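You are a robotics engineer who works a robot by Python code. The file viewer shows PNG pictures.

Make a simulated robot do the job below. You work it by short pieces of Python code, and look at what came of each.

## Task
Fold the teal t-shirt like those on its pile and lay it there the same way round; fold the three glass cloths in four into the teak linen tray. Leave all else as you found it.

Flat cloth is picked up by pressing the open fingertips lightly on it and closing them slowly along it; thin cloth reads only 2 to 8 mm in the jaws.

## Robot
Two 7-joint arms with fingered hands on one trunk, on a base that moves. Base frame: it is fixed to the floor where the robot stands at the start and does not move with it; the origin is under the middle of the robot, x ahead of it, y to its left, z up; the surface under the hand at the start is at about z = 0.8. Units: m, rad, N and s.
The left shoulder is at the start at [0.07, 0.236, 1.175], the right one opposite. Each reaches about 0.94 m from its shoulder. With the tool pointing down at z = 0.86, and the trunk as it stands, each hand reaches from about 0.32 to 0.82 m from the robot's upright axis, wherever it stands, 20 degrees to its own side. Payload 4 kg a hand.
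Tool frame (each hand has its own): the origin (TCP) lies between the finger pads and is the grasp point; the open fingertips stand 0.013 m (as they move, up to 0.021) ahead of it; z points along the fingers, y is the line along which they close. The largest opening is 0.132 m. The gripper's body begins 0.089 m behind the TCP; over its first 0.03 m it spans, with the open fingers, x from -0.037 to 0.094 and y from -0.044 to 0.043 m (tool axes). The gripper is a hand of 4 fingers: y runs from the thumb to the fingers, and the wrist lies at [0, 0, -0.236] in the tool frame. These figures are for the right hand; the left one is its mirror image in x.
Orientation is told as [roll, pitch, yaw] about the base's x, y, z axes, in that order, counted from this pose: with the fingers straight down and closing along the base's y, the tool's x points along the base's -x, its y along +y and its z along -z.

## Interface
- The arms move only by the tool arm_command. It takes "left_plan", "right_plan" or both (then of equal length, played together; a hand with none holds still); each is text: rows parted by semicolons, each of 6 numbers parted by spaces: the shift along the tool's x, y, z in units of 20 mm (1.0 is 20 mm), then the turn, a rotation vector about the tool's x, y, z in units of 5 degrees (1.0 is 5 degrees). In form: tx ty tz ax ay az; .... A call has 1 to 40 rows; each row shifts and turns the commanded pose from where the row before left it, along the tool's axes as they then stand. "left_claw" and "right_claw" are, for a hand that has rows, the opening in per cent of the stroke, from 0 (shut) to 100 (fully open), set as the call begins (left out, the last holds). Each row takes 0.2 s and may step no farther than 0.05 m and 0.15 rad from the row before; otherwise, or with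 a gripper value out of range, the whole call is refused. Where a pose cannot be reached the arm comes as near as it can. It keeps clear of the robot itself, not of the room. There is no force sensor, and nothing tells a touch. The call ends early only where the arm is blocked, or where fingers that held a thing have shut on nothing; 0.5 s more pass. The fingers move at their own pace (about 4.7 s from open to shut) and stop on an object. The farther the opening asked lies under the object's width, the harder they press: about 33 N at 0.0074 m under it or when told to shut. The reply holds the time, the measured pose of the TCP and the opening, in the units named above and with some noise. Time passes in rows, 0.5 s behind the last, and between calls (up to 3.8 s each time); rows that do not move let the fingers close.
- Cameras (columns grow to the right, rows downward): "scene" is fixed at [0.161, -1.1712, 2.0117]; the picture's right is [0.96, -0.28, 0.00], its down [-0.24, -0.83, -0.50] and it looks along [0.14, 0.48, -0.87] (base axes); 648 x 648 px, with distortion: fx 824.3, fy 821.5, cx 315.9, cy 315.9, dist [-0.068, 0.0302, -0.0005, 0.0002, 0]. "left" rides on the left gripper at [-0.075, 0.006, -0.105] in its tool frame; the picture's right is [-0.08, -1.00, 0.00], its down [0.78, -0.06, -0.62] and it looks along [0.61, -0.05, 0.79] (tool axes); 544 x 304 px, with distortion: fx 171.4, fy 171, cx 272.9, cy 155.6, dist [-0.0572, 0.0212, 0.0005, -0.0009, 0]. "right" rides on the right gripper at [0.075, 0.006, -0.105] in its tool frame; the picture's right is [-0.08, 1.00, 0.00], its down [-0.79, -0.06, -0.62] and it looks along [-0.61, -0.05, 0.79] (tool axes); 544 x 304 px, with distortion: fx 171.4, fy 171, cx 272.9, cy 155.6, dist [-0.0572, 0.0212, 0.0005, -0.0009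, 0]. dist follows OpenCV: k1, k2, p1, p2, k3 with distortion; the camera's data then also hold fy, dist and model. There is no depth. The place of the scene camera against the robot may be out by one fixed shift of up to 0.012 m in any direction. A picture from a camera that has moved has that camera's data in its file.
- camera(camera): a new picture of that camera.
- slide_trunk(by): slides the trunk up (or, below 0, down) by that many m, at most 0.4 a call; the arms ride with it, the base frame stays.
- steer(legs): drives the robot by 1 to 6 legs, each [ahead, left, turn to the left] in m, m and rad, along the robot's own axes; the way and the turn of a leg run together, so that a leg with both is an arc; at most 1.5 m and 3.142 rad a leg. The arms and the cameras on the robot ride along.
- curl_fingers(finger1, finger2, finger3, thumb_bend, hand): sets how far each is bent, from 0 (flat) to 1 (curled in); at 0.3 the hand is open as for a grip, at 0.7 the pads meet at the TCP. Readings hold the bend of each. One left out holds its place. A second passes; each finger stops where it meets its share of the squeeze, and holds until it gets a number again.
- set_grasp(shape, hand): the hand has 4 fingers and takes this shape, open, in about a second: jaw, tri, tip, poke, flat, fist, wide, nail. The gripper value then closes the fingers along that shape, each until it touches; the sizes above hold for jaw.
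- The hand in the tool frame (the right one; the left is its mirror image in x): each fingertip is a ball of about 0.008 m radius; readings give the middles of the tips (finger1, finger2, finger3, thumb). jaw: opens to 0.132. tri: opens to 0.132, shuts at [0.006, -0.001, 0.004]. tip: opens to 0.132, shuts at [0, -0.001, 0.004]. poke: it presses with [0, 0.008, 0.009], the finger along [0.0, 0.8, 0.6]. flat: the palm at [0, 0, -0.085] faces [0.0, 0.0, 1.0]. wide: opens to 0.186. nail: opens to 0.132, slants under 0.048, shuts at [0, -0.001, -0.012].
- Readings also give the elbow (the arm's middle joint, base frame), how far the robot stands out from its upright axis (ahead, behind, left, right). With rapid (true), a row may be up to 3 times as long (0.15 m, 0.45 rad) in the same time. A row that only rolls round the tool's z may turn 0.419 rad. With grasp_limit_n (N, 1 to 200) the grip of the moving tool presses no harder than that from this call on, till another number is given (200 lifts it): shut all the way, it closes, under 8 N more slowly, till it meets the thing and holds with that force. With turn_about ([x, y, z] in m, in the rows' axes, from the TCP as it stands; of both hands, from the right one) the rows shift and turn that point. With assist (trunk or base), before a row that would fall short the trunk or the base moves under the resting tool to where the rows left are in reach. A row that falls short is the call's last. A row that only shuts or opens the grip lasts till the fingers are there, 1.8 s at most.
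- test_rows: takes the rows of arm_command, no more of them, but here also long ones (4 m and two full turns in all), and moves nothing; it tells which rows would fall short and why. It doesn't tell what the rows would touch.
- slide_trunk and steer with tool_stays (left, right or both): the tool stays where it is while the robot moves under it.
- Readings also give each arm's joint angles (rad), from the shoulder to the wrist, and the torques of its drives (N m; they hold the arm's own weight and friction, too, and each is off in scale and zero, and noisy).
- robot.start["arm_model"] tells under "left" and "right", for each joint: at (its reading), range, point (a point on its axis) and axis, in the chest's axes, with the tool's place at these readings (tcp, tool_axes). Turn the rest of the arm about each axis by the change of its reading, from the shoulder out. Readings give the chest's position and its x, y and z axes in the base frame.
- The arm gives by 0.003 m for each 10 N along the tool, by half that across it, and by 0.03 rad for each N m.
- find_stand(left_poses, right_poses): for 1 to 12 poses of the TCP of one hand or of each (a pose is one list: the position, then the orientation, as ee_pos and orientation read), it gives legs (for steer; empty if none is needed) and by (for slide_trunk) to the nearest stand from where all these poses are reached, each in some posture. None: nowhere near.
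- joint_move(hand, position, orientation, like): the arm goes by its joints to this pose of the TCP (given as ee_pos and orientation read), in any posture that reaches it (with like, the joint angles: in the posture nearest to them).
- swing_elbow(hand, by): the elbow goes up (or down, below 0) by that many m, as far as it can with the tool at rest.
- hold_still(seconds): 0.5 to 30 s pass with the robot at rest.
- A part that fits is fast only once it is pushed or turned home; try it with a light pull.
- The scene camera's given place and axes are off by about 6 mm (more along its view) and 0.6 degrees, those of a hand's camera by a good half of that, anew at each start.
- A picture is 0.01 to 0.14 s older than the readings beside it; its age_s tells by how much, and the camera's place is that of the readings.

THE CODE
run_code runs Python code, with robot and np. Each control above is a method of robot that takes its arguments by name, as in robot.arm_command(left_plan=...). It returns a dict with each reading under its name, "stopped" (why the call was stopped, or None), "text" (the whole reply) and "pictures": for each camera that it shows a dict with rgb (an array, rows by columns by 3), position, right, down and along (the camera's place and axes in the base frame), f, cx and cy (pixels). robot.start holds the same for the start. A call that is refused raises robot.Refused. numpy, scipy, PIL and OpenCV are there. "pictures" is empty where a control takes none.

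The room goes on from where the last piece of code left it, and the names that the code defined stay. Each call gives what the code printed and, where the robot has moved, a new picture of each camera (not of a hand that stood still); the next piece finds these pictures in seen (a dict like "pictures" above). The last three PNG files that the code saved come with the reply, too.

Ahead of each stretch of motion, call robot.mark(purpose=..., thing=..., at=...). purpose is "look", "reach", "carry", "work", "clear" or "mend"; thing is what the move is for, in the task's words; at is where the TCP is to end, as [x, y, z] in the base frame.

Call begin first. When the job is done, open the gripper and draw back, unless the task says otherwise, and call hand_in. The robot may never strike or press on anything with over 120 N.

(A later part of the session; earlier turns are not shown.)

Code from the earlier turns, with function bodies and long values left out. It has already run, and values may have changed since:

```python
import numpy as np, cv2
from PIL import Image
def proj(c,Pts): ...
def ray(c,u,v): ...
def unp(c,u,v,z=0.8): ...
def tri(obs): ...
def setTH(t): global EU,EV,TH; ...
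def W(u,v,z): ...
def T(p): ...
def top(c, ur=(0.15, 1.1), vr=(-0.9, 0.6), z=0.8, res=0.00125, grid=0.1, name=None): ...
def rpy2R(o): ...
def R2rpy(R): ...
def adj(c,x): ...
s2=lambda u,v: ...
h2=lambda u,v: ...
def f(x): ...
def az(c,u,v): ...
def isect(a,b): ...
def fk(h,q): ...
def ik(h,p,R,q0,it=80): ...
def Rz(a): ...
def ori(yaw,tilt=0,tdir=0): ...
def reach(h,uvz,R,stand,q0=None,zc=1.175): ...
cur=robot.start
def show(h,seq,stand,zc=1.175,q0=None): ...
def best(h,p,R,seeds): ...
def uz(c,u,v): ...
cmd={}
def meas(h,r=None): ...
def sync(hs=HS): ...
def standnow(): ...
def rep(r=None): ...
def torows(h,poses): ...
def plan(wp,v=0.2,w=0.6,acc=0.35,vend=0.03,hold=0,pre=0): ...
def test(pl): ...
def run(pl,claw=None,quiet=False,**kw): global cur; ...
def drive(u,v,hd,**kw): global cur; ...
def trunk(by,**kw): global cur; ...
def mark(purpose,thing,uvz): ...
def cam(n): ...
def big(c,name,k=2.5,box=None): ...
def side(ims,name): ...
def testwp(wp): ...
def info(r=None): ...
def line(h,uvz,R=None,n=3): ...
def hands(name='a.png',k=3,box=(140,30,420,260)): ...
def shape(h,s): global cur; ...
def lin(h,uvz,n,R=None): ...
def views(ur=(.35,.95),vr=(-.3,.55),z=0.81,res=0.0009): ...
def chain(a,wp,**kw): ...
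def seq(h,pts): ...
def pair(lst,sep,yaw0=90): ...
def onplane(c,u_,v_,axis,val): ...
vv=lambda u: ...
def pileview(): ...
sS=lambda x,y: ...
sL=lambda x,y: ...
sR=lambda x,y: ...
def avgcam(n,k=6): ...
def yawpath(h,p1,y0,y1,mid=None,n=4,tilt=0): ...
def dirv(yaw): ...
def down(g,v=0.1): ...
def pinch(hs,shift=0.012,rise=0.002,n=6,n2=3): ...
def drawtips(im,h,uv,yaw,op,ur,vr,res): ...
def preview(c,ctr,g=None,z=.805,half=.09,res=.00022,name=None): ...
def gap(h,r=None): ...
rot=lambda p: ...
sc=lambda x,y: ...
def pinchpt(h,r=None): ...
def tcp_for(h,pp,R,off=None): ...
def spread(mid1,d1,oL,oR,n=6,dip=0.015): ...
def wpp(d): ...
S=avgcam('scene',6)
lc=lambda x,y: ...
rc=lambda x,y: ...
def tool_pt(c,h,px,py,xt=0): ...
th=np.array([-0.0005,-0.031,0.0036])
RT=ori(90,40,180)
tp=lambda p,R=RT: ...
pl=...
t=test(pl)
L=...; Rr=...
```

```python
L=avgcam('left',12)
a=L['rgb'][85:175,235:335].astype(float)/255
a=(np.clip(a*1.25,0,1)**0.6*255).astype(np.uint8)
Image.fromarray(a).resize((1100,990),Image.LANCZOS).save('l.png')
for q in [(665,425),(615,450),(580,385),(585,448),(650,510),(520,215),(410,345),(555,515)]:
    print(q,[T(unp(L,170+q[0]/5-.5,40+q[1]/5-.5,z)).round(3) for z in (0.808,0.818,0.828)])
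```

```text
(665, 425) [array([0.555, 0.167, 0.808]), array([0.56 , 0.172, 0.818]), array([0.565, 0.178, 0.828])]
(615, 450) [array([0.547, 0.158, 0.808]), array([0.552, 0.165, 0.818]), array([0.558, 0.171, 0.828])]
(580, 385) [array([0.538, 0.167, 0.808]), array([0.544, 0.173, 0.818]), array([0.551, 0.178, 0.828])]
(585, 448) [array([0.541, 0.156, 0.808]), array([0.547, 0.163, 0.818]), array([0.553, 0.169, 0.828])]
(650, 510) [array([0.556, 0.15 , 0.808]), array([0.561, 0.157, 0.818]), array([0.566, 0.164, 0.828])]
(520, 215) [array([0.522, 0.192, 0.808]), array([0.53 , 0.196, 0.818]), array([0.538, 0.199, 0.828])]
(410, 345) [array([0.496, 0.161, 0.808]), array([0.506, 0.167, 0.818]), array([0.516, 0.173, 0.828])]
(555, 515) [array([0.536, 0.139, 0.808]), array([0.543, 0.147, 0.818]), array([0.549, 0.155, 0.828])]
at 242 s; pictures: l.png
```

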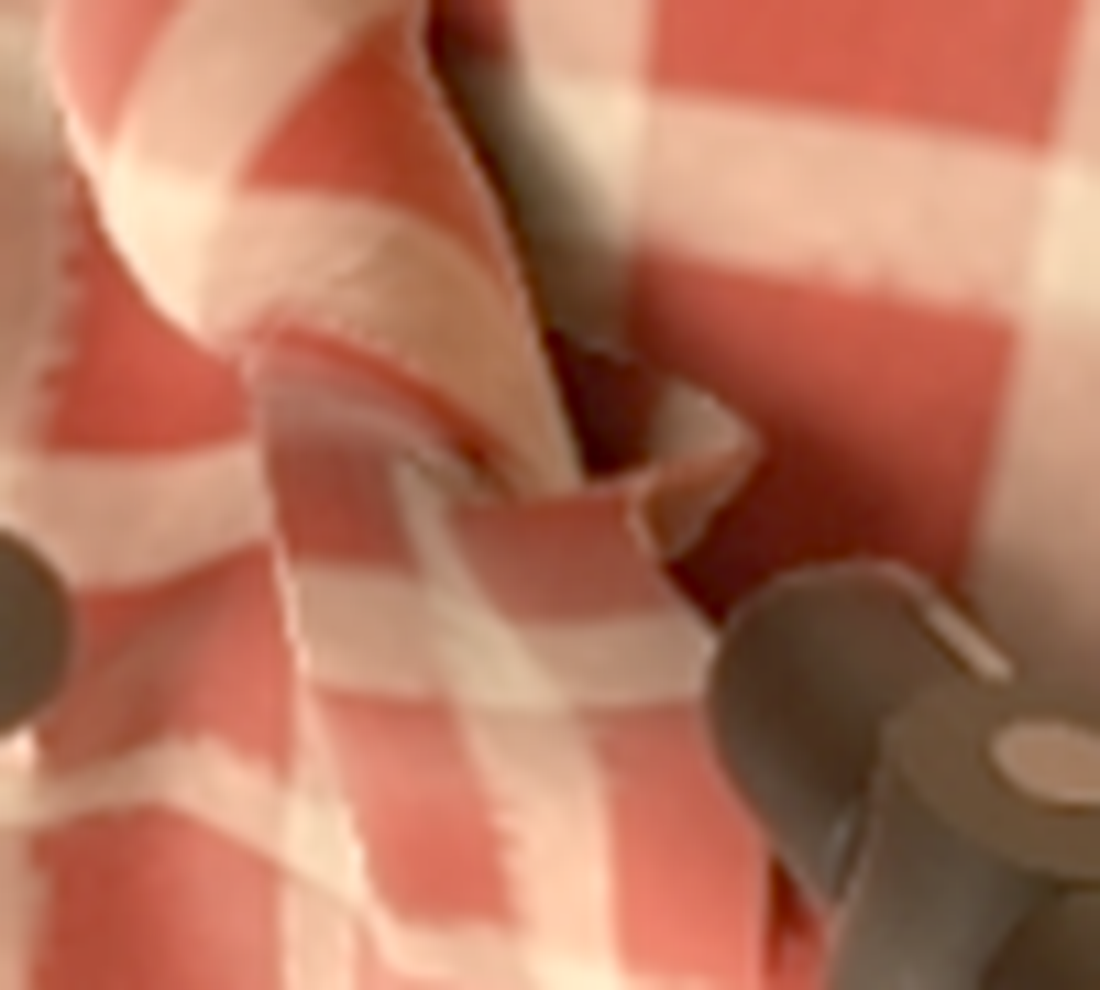

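```python
pl=plan({'left':[tp((0.553,0.158,0.818)),tp((0.549,0.162,0.828))]},v=0.04,vend=0.02)
r=run(pl)
print(T(meas('left')[0]+meas('left')[1]@np.array(cur['left_fingertips'])[3]))
L=avgcam('left',4);Rr=avgcam('right',4)
big(L,'l.png',5,(170,40,390,230));big(Rr,'r.png',10,(255,165,350,250))
```

```text
t 243.0 stopped None stand [ 0.122 -0.09  -0.292] chest z 1.3809
  left [0.5272 0.162  0.8492] err mm [-0.4  0.5 -1.5] deg 0.2 w 0.0408 q [ 1.38  0.34 -2.33  1.1  -1.27  0.68 -0.88]
  right [ 0.643  -0.1585  0.9349] err mm [-0.5  0.4 -0.8] deg 0.4 w 0.029 q [ 1.59  0.2  -2.06  1.41 -1.15  0.22 -0.36]
[0.54814113 0.16178566 0.82589181]
at 243 s; pictures: scene, left, l.png, r.png
```

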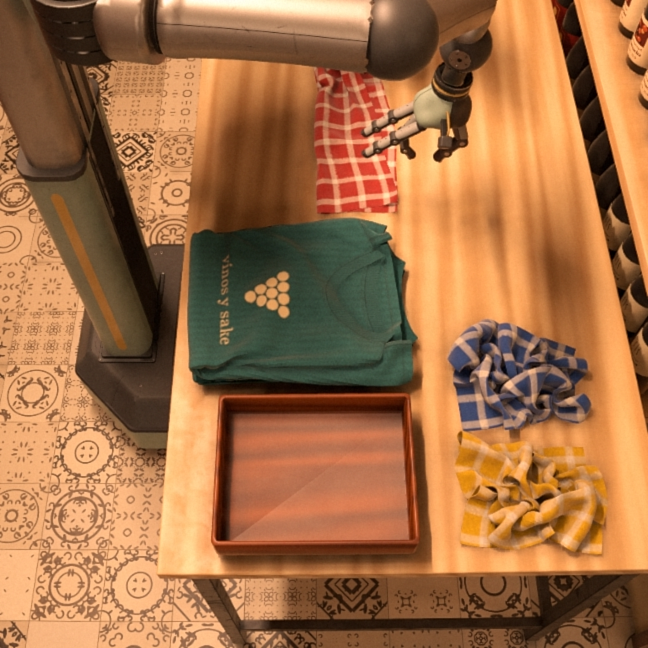

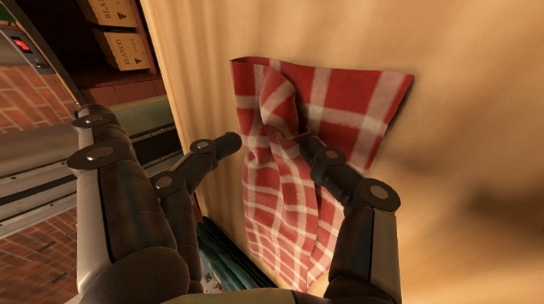

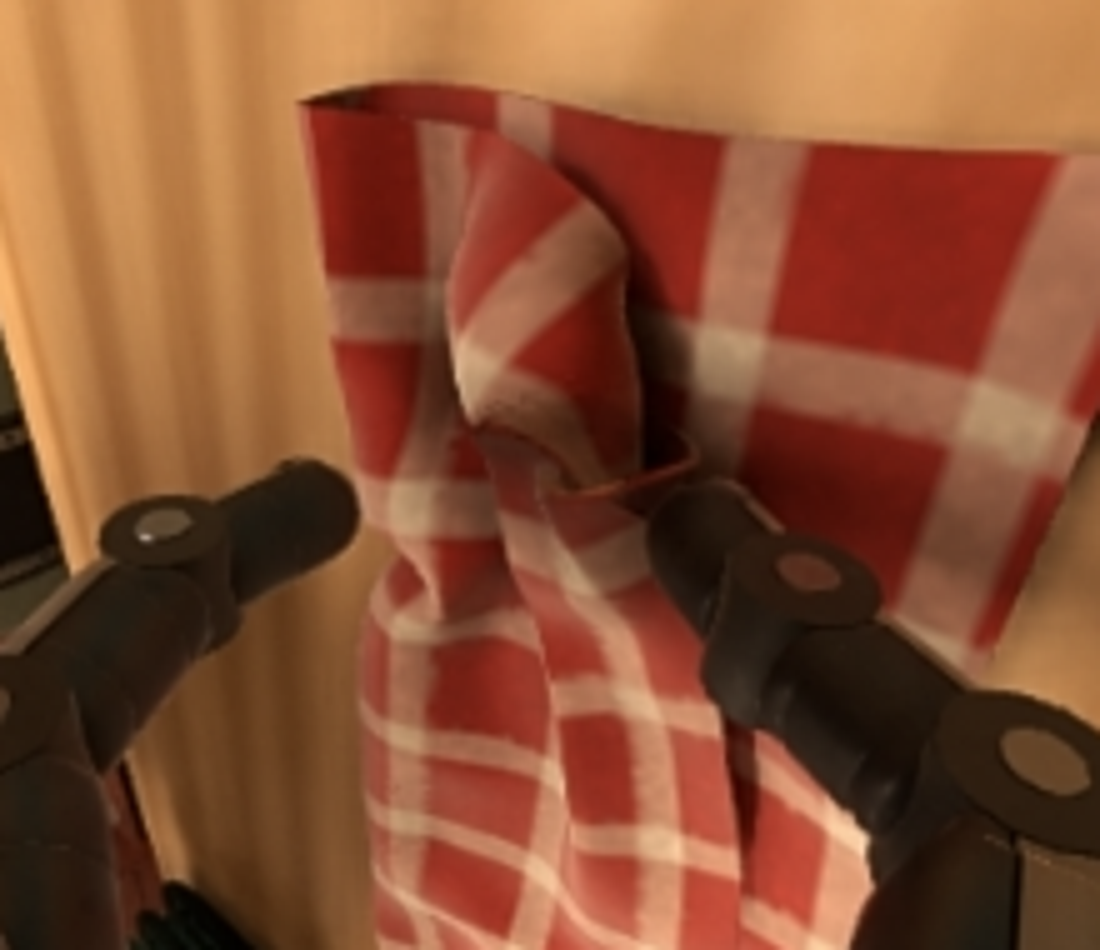

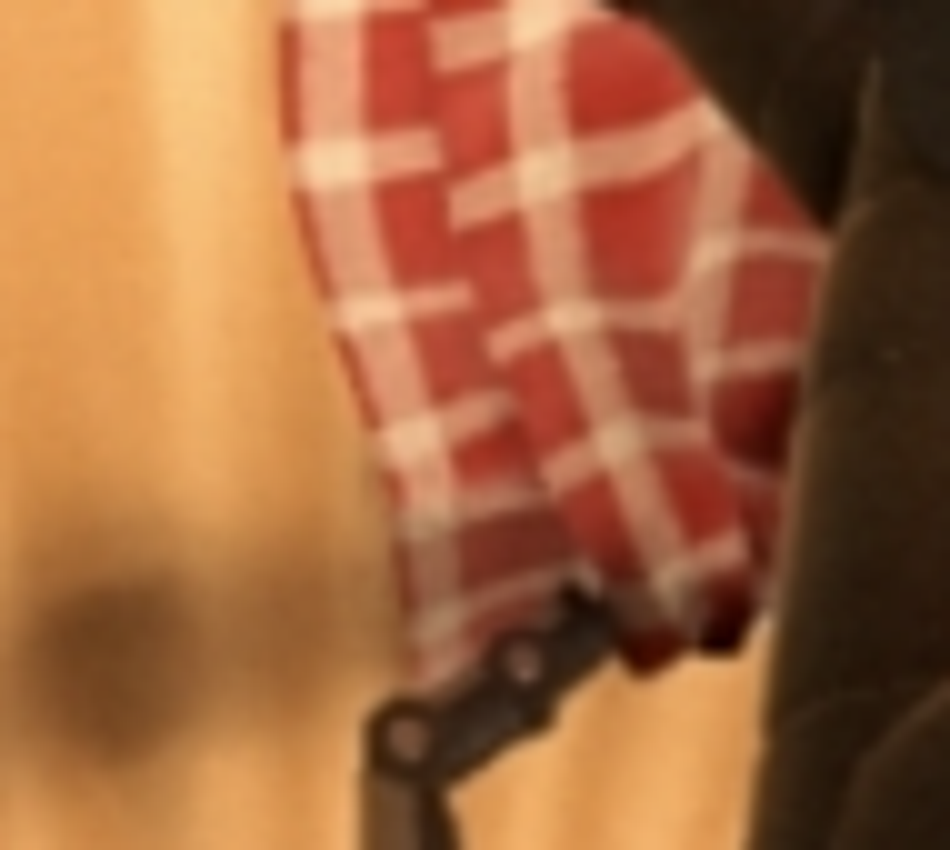

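```python
L1=avgcam('left',6)
mark('mend','red glass cloth',(0.555,0.175,0.82))
pl=plan({'left':[tp((0.572,0.160,0.826)),((0.568,0.165,0.865),ori(70,28,180)),((0.572,0.172,0.868),ori(35,14,180)),((0.57,0.177,0.858),ori(0,0,180))]},v=0.09,w=0.7,vend=0.02)
t=test(pl);print(t['text'][:30])
if 'short' not in t['text']:
    r=run(pl,claw={'left':0.03})
    L=avgcam('left',8);Rr=avgcam('right',4)
    big(L,'l.png',5,(170,30,390,220));big(Rr,'r.png',10,(255,165,350,250))
```

```text
15 rows: every row is in reach
left fingertips at the last pose, as now bent (base frame): [[0.646, 0.111, 0.867], [0.604, 0.048, 0.851], [0.602, 0.125, 0.868], [0.589, -0.01, 0.853]]
every row is in reach
left fin
t 247.1 stopped None stand [ 0.122 -0.09  -0.292] chest z 1.3808
  left [0.5699 0.1779 0.8565] err mm [-0.1  0.9 -1.5] deg 0.4 w 0.0283 q [ 1.48  0.8  -2.17  1.82 -0.93 -0.21 -2.17]
  right [ 0.6429 -0.1581  0.935 ] err mm [-0.6  0.8 -0.7] deg 0.4 w 0.029 q [ 1.59  0.2  -2.06  1.4  -1.15  0.22 -0.36]
at 247 s; pictures: scene, left, l.png, r.png
```

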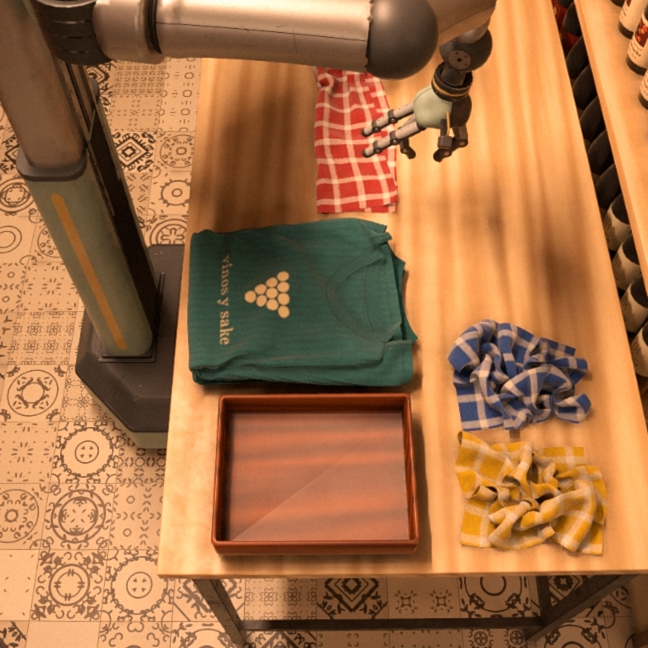

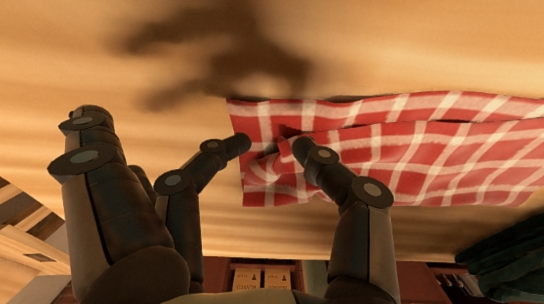

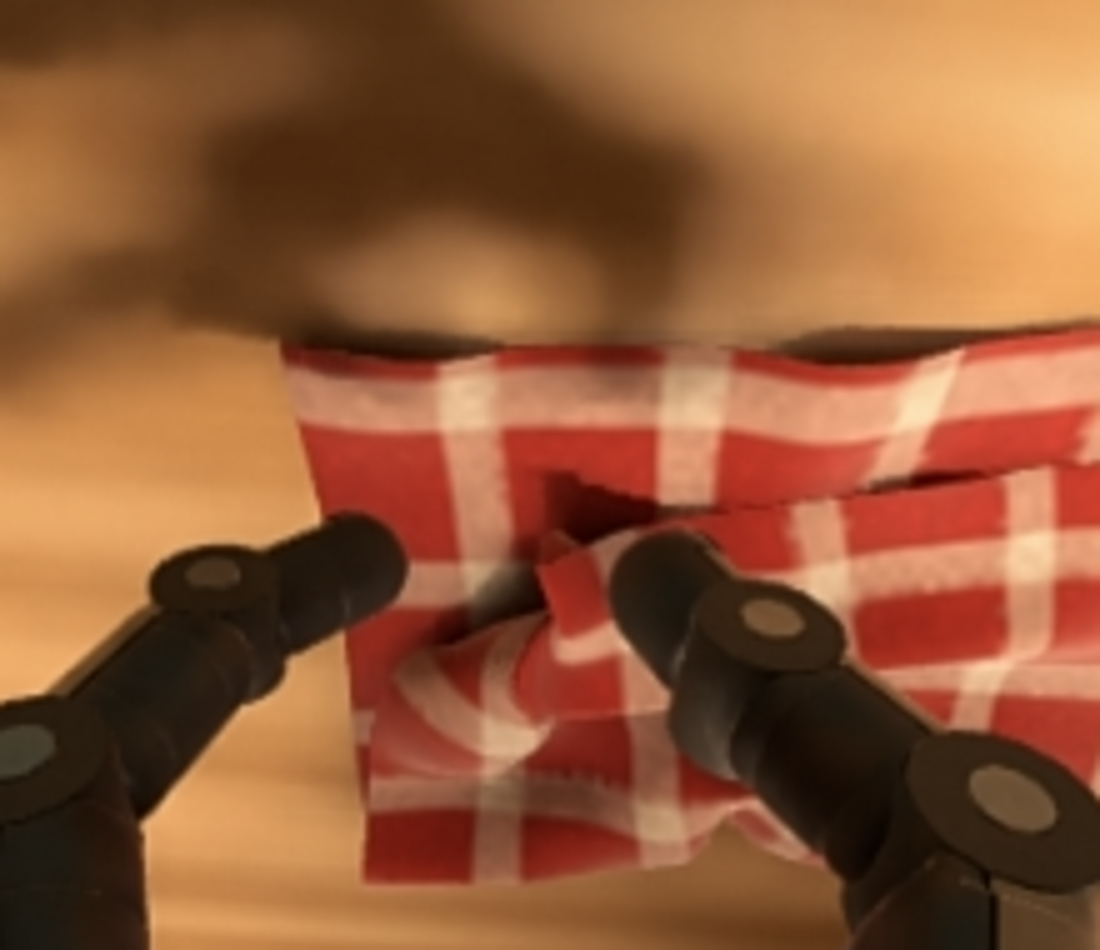

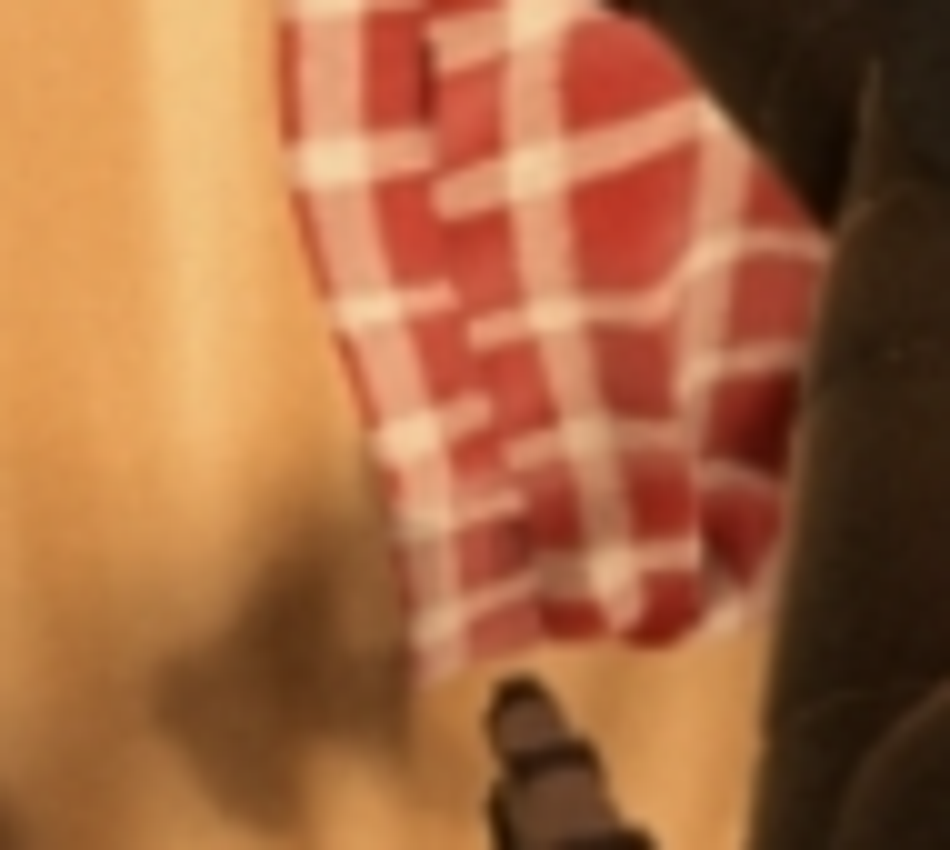

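```python
lc=lambda x,y:(L,170+x/5-.5,30+y/5-.5); rc=lambda x,y:(Rr,255+x/10-.5,165+y/10-.5); l1=lambda x,y:(L1,170+x/5-.5,40+y/5-.5)
for nm,a_,b in [('apex',(538,568),(545,632)),('2/edge',(620,532),(540,578)),('7 end',(555,652),(630,618)),('1/6',(510,740),(720,622)),('bot corner',(280,340),(420,688)),('bot2/1',(695,385),(432,520))]:
    p,res=tri([lc(*a_),rc(*b)]);print(nm,T(p).round(4),np.round(res[0],4))
for nm,a_,b in [('bot 1/2',(483,580),(730,358)),('1/5',(497,795),(430,310)),('foldcorner',(365,882),(300,103))]:
    p,res=tri([lc(*a_),l1(*b)]);print(nm,T(p).round(4),np.round(res[0],4))
for q in [(538,568),(555,535),(550,475),(545,612),(400,665)]:
    print(q,[T(unp(*lc(*q),z)).round(3) for z in (0.808,0.818,0.828)])
a=L['rgb'][115:190,235:320].astype(float)/255
a=(np.clip(a*1.25,0,1)**0.6*255).astype(np.uint8)
Image.fromarray(a).resize((1020,900),Image.LANCZOS).save('l.png')
```

```text
apex [0.5611 0.1729 0.8302] 0.0035
2/edge [0.5631 0.1578 0.8229] 0.0014
7 end [0.542  0.1681 0.8326] 0.0022
1/6 [0.5191 0.1751 0.8344] 0.002
bot corner [0.5906 0.2212 0.8122] 0.0006
bot2/1 [0.5871 0.1459 0.809 ] 0.0011
bot 1/2 [0.5358 0.1824 0.8056] 0.0007
1/5 [0.4781 0.1757 0.817 ] 0.0006
foldcorner [0.4534 0.2087 0.8266] 0.0001
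(538, 568) [array([0.542, 0.171, 0.808]), array([0.549, 0.172, 0.818]), array([0.556, 0.173, 0.828])]
(555, 535) [array([0.551, 0.168, 0.808]), array([0.557, 0.169, 0.818]), array([0.563, 0.17 , 0.828])]
(550, 475) [array([0.565, 0.171, 0.808]), array([0.57 , 0.172, 0.818]), array([0.575, 0.173, 0.828])]
(545, 612) [array([0.531, 0.169, 0.808]), array([0.538, 0.17 , 0.818]), array([0.545, 0.171, 0.828])]
(400, 665) [array([0.513, 0.201, 0.808]), array([0.521, 0.2  , 0.818]), array([0.53 , 0.199, 0.828])]
at 247 s; pictures: l.png
```

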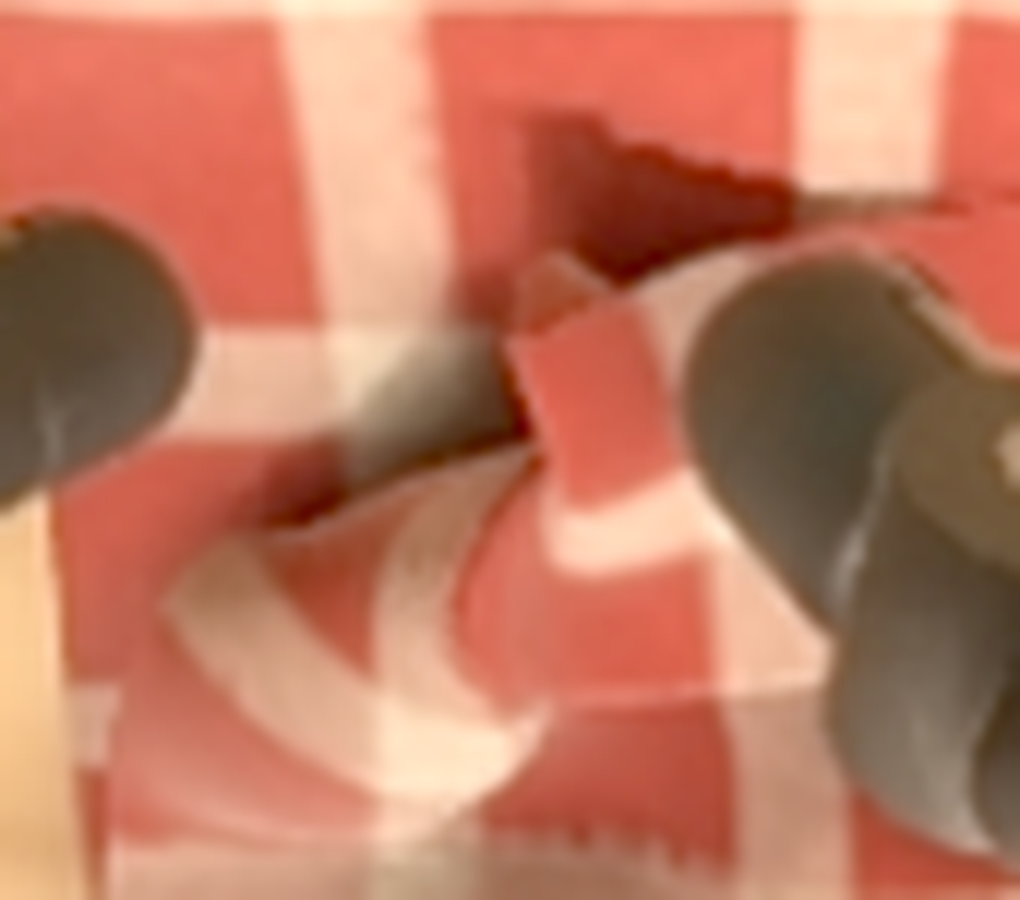

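```python
R0_=ori(0)
r=run(plan({'left':[((0.556,0.171,0.838),R0_),((0.551,0.168,0.8255),R0_)]},v=0.05,vend=0.015))
r=run({'left':[cmd['left']]*5},claw={'left':0})
print(cur['left_bend'],gap('left'))
La=cam('left')
r=run(plan({'left':[((0.558,0.170,0.845),R0_),((0.564,0.172,0.866),R0_)]},v=0.05,hold=1))
L=avgcam('left',4);Rr=avgcam('right',4)
side([big(La,None,4,(180,50,370,230)),big(L,None,4,(180,50,370,230))],'l.png');big(Rr,'r.png',10,(255,175,350,265))
```

```text
t 248.4 stopped None stand [ 0.122 -0.09  -0.292] chest z 1.3808
  left [0.5508 0.1685 0.8238] err mm [-0.2  0.5 -1.7] deg 0.3 w 0.0283 q [ 1.41  0.77 -2.18  1.8  -0.87 -0.27 -2.17]
  right [ 0.643  -0.1581  0.935 ] err mm [-0.5  0.8 -0.7] deg 0.4 w 0.029 q [ 1.59  0.2  -2.06  1.4  -1.15  0.22 -0.36]
t 251.5 stopped None stand [ 0.122 -0.09  -0.292] chest z 1.3807
  left [0.5514 0.1679 0.8241] err mm [ 0.4 -0.1 -1.4] deg 0.2 w 0.0 q [ 1.41  0.77 -2.18  1.8  -0.87 -0.27 -2.17]
  right [ 0.6433 -0.1587  0.9347] err mm [-0.1  0.2 -1. ] deg 0.4 w 0.029 q [ 1.59  0.2  -2.06  1.4  -1.15  0.22 -0.36]
[0.21, 0.7, 0.2, 0.72] 0.012847178678604887
t 253.1 stopped None stand [ 0.122 -0.09  -0.292] chest z 1.3809
  left [0.564  0.1717 0.8645] err mm [-0.  -0.3 -1.5] deg 0.3 w 0.0 q [ 1.49  0.81 -2.15  1.86 -0.95 -0.23 -2.15]
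  right [ 0.6429 -0.1581  0.935 ] err mm [-0.6  0.8 -0.7] deg 0.4 w 0.029 q [ 1.59  0.2  -2.06  1.4  -1.15  0.22 -0.36]
at 254 s; pictures: scene, left, l.png, r.png
```

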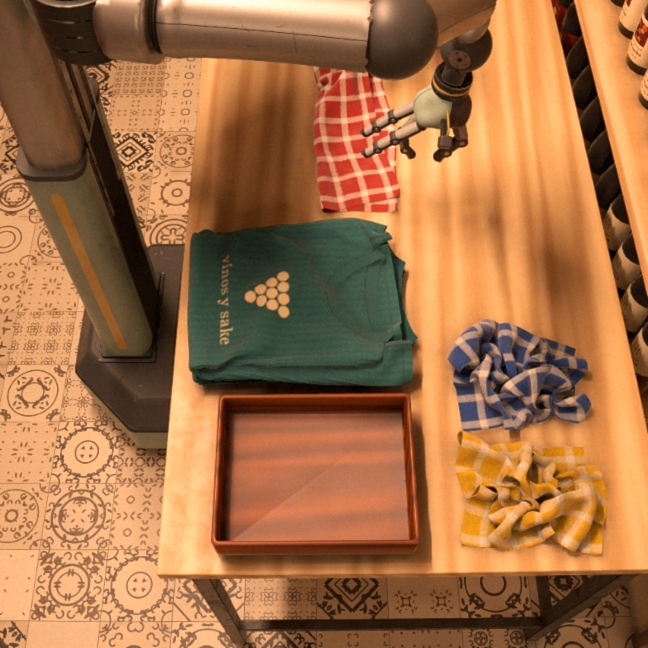

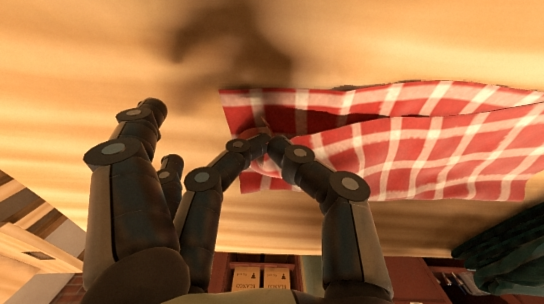

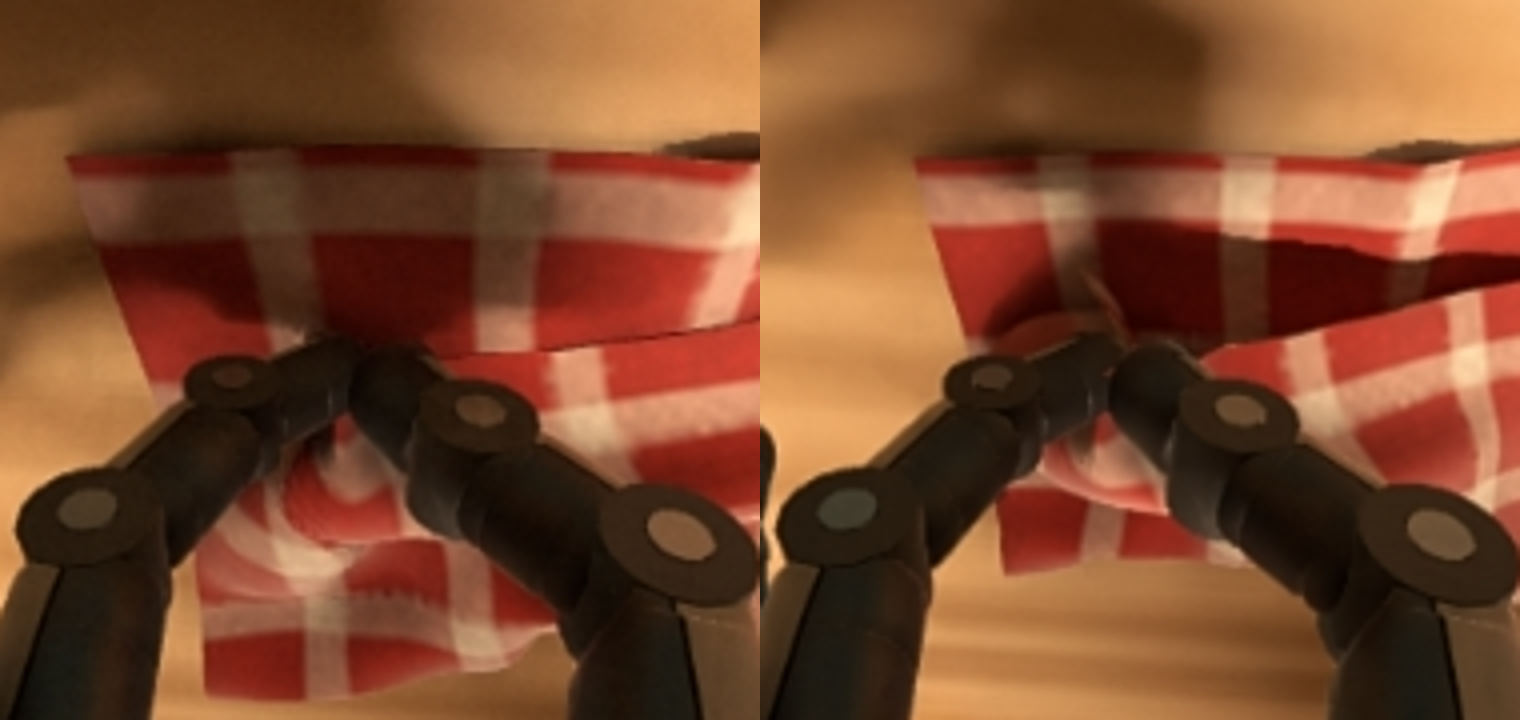

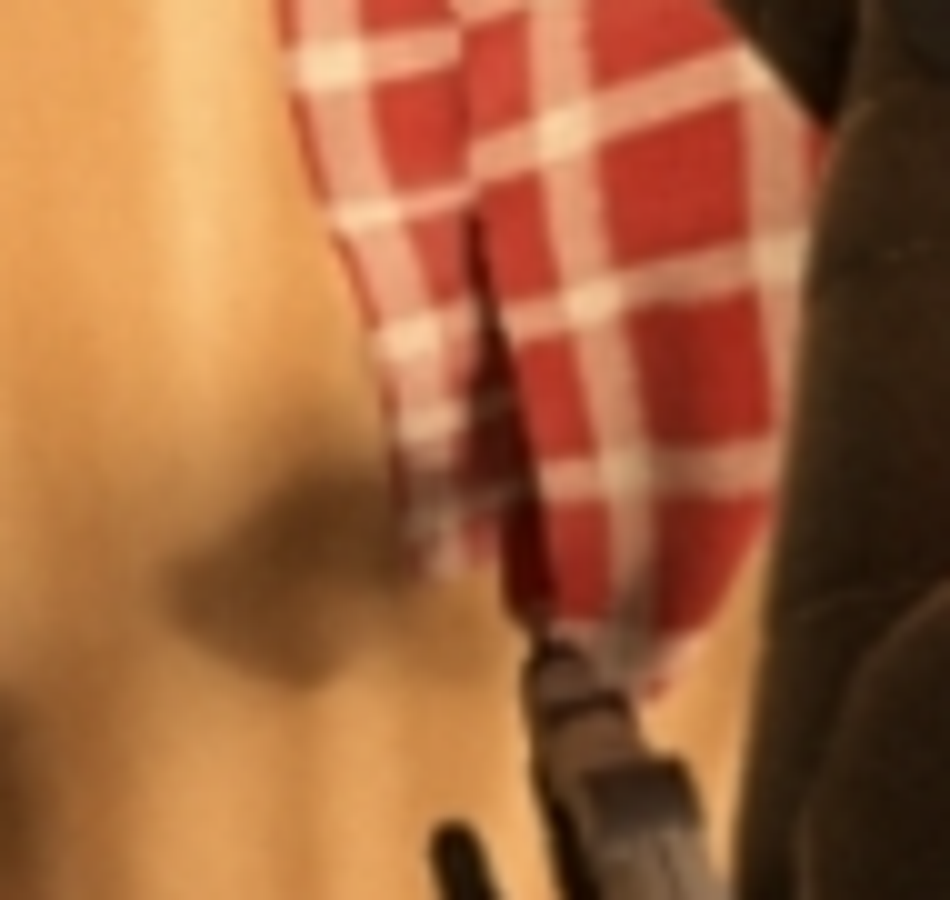

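```python
def zoom(c,box,k,name=None,g=0.6):
    a=c['rgb'][box[1]:box[3],box[0]:box[2]].astype(float)/255
    a=(np.clip(a*1.2,0,1)**g*255).astype(np.uint8)
    im=Image.fromarray(a).resize((int(a.shape[1]*k),int(a.shape[0]*k)),Image.LANCZOS)
    if name: im.save(name)
    return im
L=avgcam('left',12);Rr=avgcam('right',12);S=avgcam('scene',4)
zoom(L,(215,85,315,195),9,'l.png');zoom(Rr,(285,195,345,255),15,'r.png')
top(S,ur=(.38,.72),vr=(-.25,.25),z=.808,res=.0005,grid=.05,name='s.png')
```

```text
at 254 s; pictures: l.png, r.png, s.png
```

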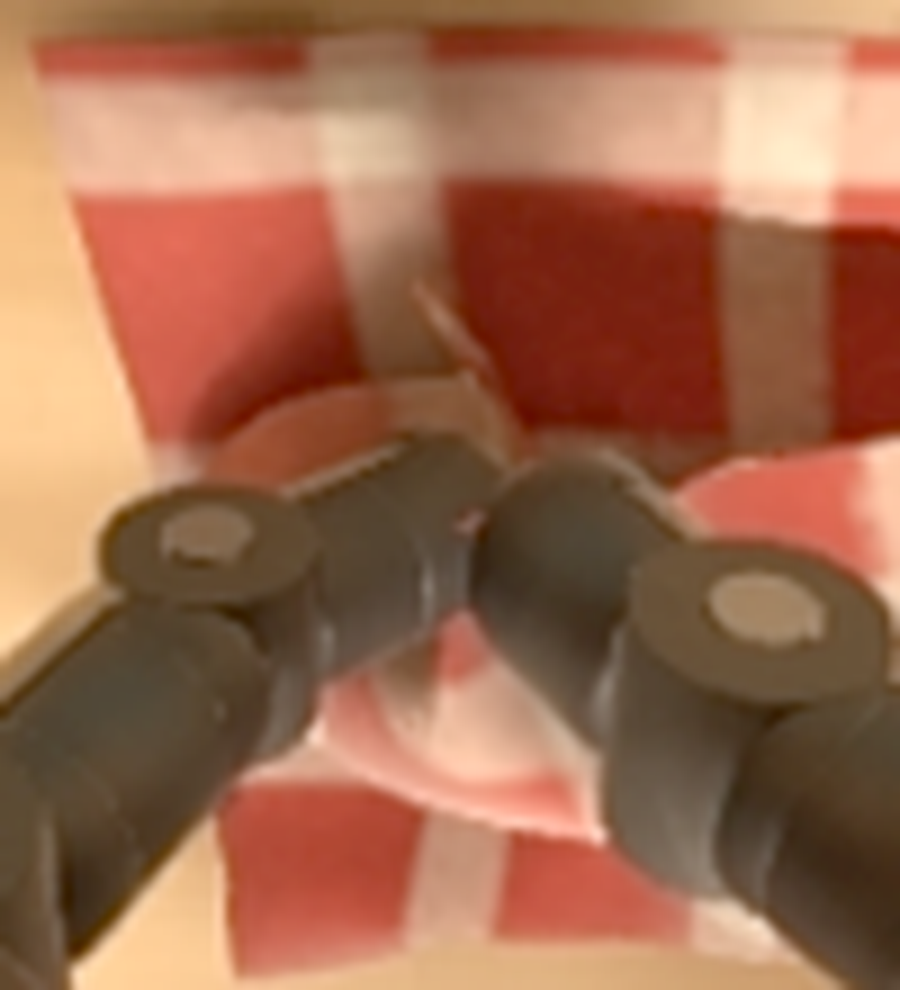

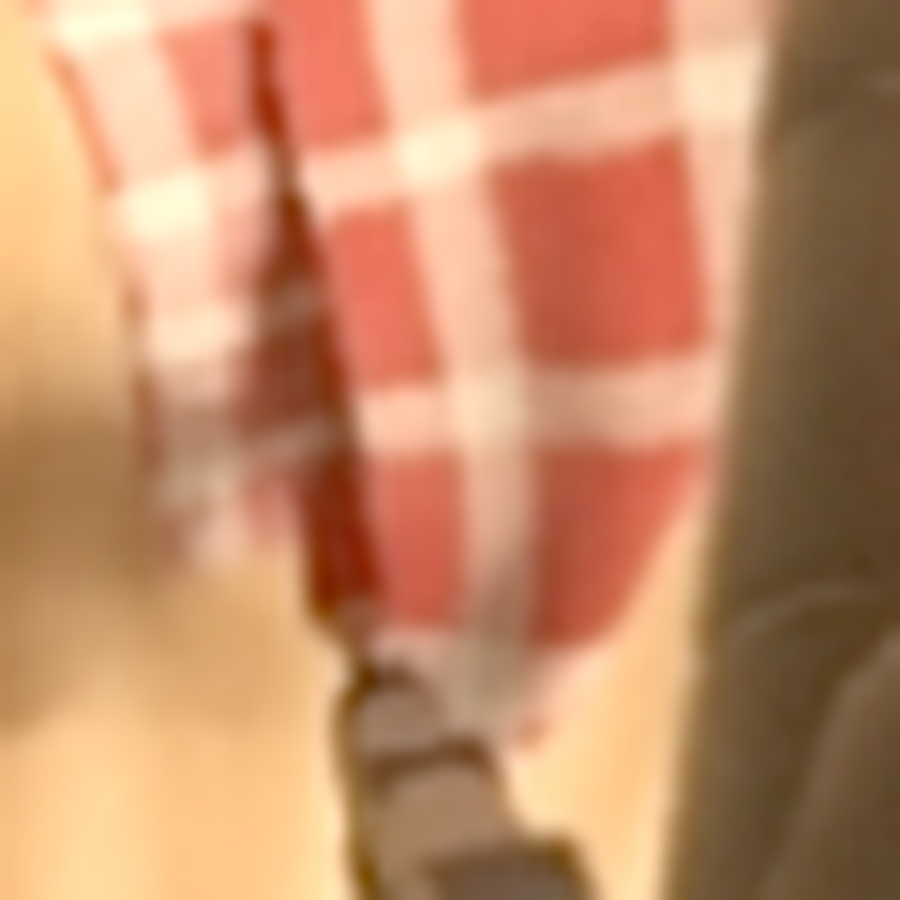

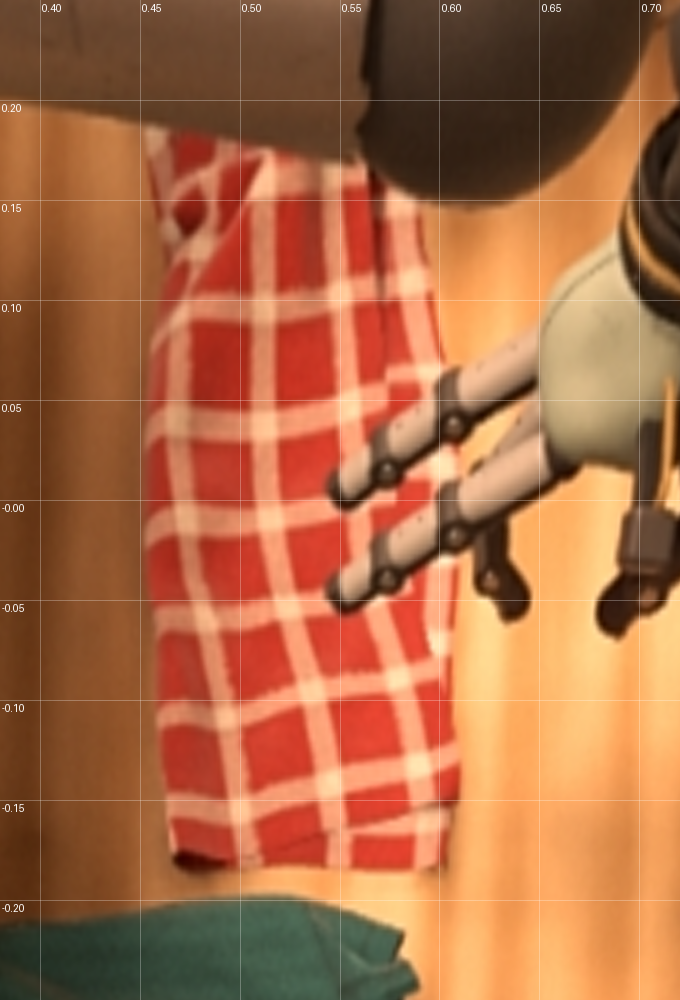

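```python
wp=wpp({'left':[((0.569,0.163,0.852),ori(0,20,80)),((0.573,0.153,0.835),ori(0,35,80)),((0.575,0.150,0.825),ori(0,38,80))]})
mark('mend','red glass cloth',wp['left'][-1][0])
pl=plan(wp,v=0.05,w=0.5,hold=1)
t=test(pl);print(t['text'][:30])
if 'short' not in t['text']:
    r=run(pl)
    L=avgcam('left',6);S=avgcam('scene',3)
    zoom(L,(160,50,380,230),5,'l.png',g=.8)
    top(S,ur=(.38,.72),vr=(-.25,.25),z=.808,res=.0006,grid=.05,name='s.png')
```

```text
9 rows: every row is in reach
left fingertips at the last pose, as now bent (base frame): [[0.63, 0.045, 0.874], [0.596, -0.002, 0.825], [0.586, 0.059, 0.869], [0.593, -0.014, 0.822]]
every row is in reach
left fin
t 255.9 stopped None stand [ 0.122 -0.09  -0.177] chest z 1.3805
  left [0.5748 0.1474 0.8279] err mm [ 0.1  0.1 -0.6] deg 0.5 w 0.0 q [ 1.36  0.07 -2.37  1.47 -1.4  -0.3  -1.56]
  right [ 0.6428 -0.1586  0.9351] err mm [-0.7  0.3 -0.6] deg 0.4 w 0.029 q [ 1.59  0.2  -2.05  1.41 -1.15  0.22 -0.36]
at 257 s; pictures: scene, left, l.png, s.png
```

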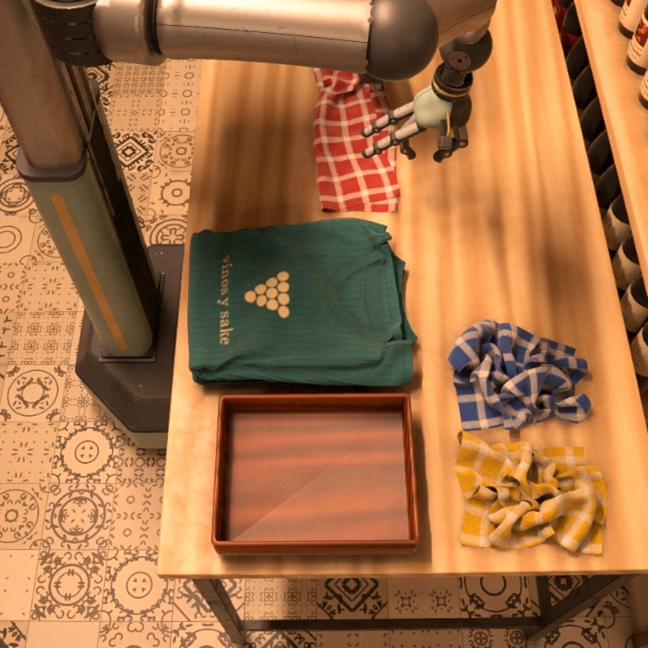

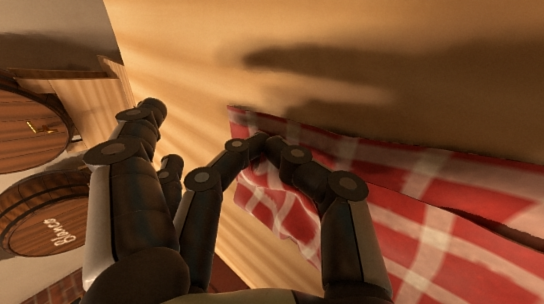

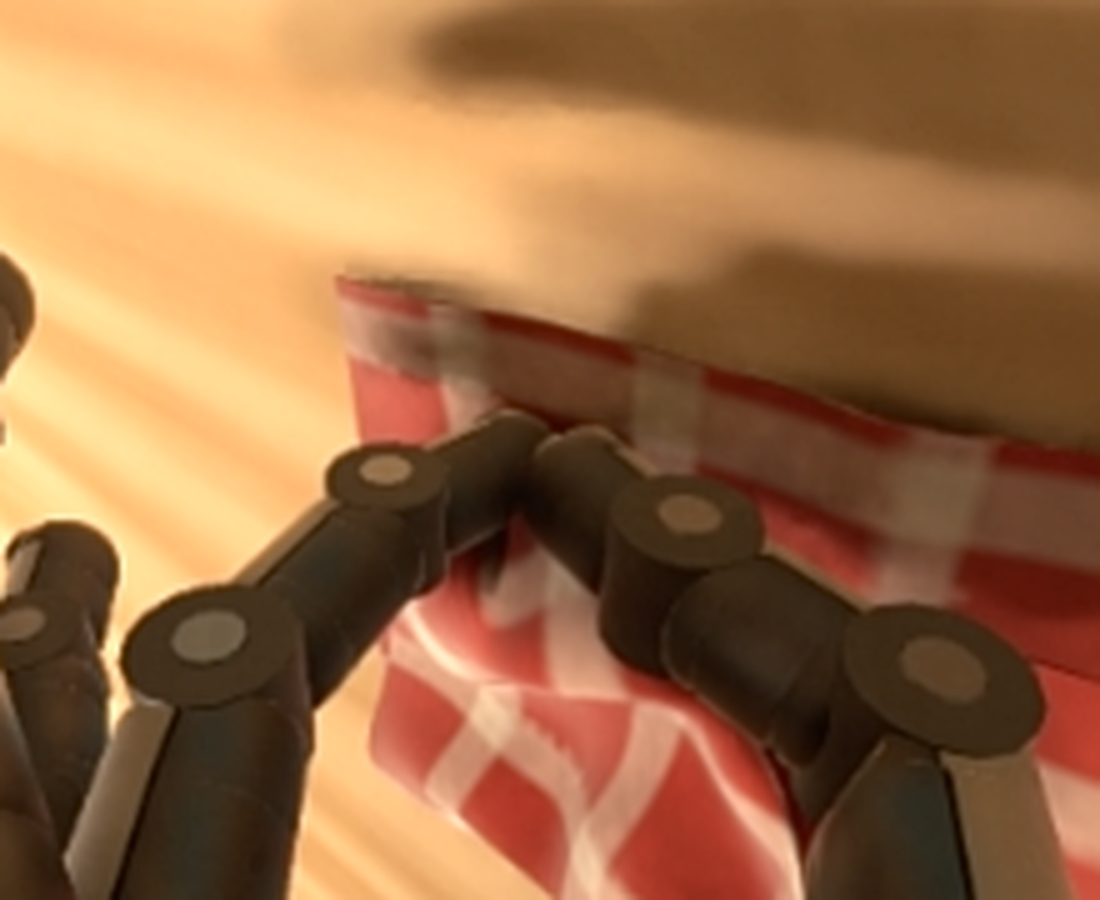

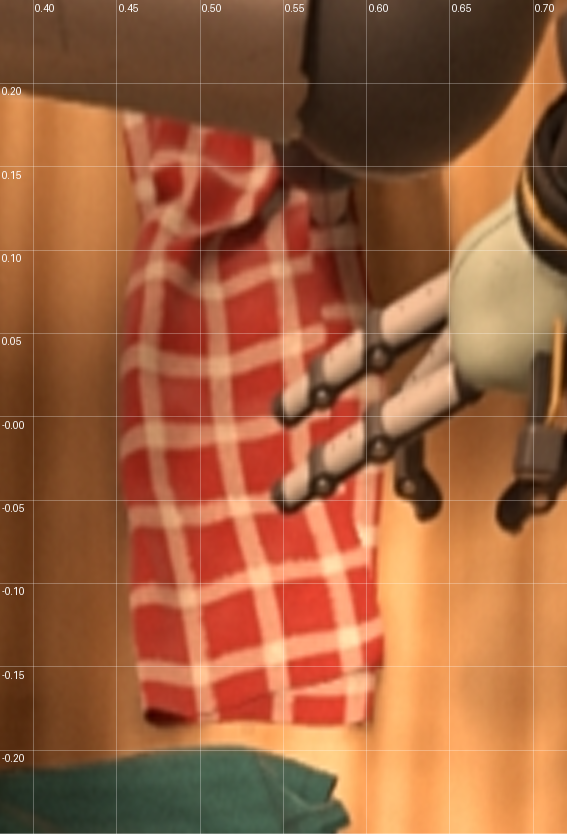

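```python
L=avgcam('left',12);Rr=avgcam('right',8)
zoom(L,(215,95,315,195),10,'l.png',g=.6);zoom(Rr,(265,175,350,260),11,'r.png',g=.6)
for p in [(0.585,0.20,0.812),(0.57,0.20,0.812),(0.555,0.20,0.812),(0.57,0.18,0.812),(0.57,0.16,0.812)]:
    print(p,((proj(L,W(*p)[None])[0]+.5-[215,95])*10).round())
```

```text
(0.585, 0.2, 0.812) [247. 173.]
(0.57, 0.2, 0.812) [245. 322.]
(0.555, 0.2, 0.812) [243. 458.]
(0.57, 0.18, 0.812) [397. 390.]
(0.57, 0.16, 0.812) [569. 467.]
at 258 s; pictures: l.png, r.png
```

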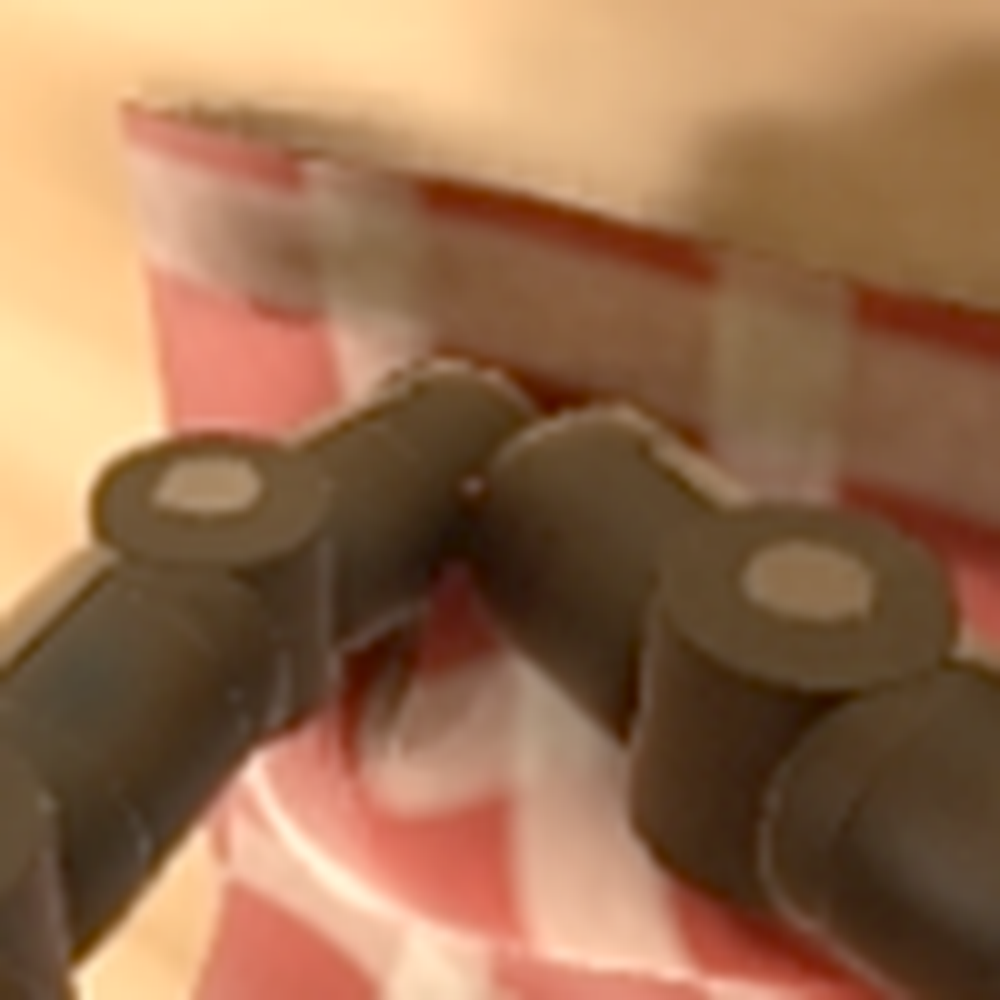

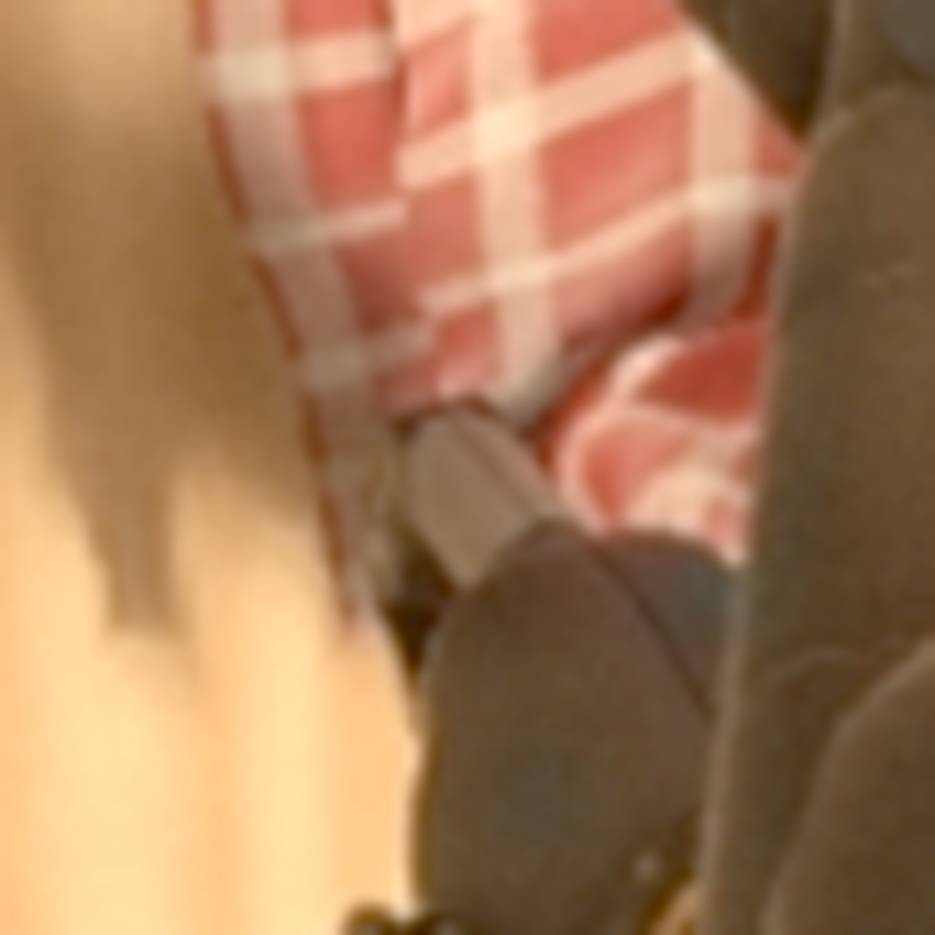

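```python
wp=wpp({'left':[((0.570,0.148,0.845),ori(0,38,80)),((0.563,0.125,0.849),ori(0,38,80))]})
pl=plan(wp,v=0.05,w=0.5,hold=1)
r=run(pl)
L=avgcam('left',8);S=avgcam('scene',3)
zoom(L,(190,75,340,215),7,'l.png',g=.7)
top(S,ur=(.38,.72),vr=(-.25,.25),z=.808,res=.0006,grid=.05,name='s.png')
```

```text
t 259.9 stopped None stand [ 0.122 -0.09  -0.292] chest z 1.3811
  left [0.5629 0.121  0.8505] err mm [ 0.3 -0.1 -0.8] deg 0.1 w 0.0 q [ 1.45 -0.03 -2.44  1.55 -1.38 -0.18 -1.44]
  right [ 0.643  -0.159   0.9349] err mm [-0.5 -0.1 -0.8] deg 0.3 w 0.029 q [ 1.59  0.2  -2.06  1.41 -1.15  0.22 -0.36]
at 260 s; pictures: scene, left, l.png, s.png
```

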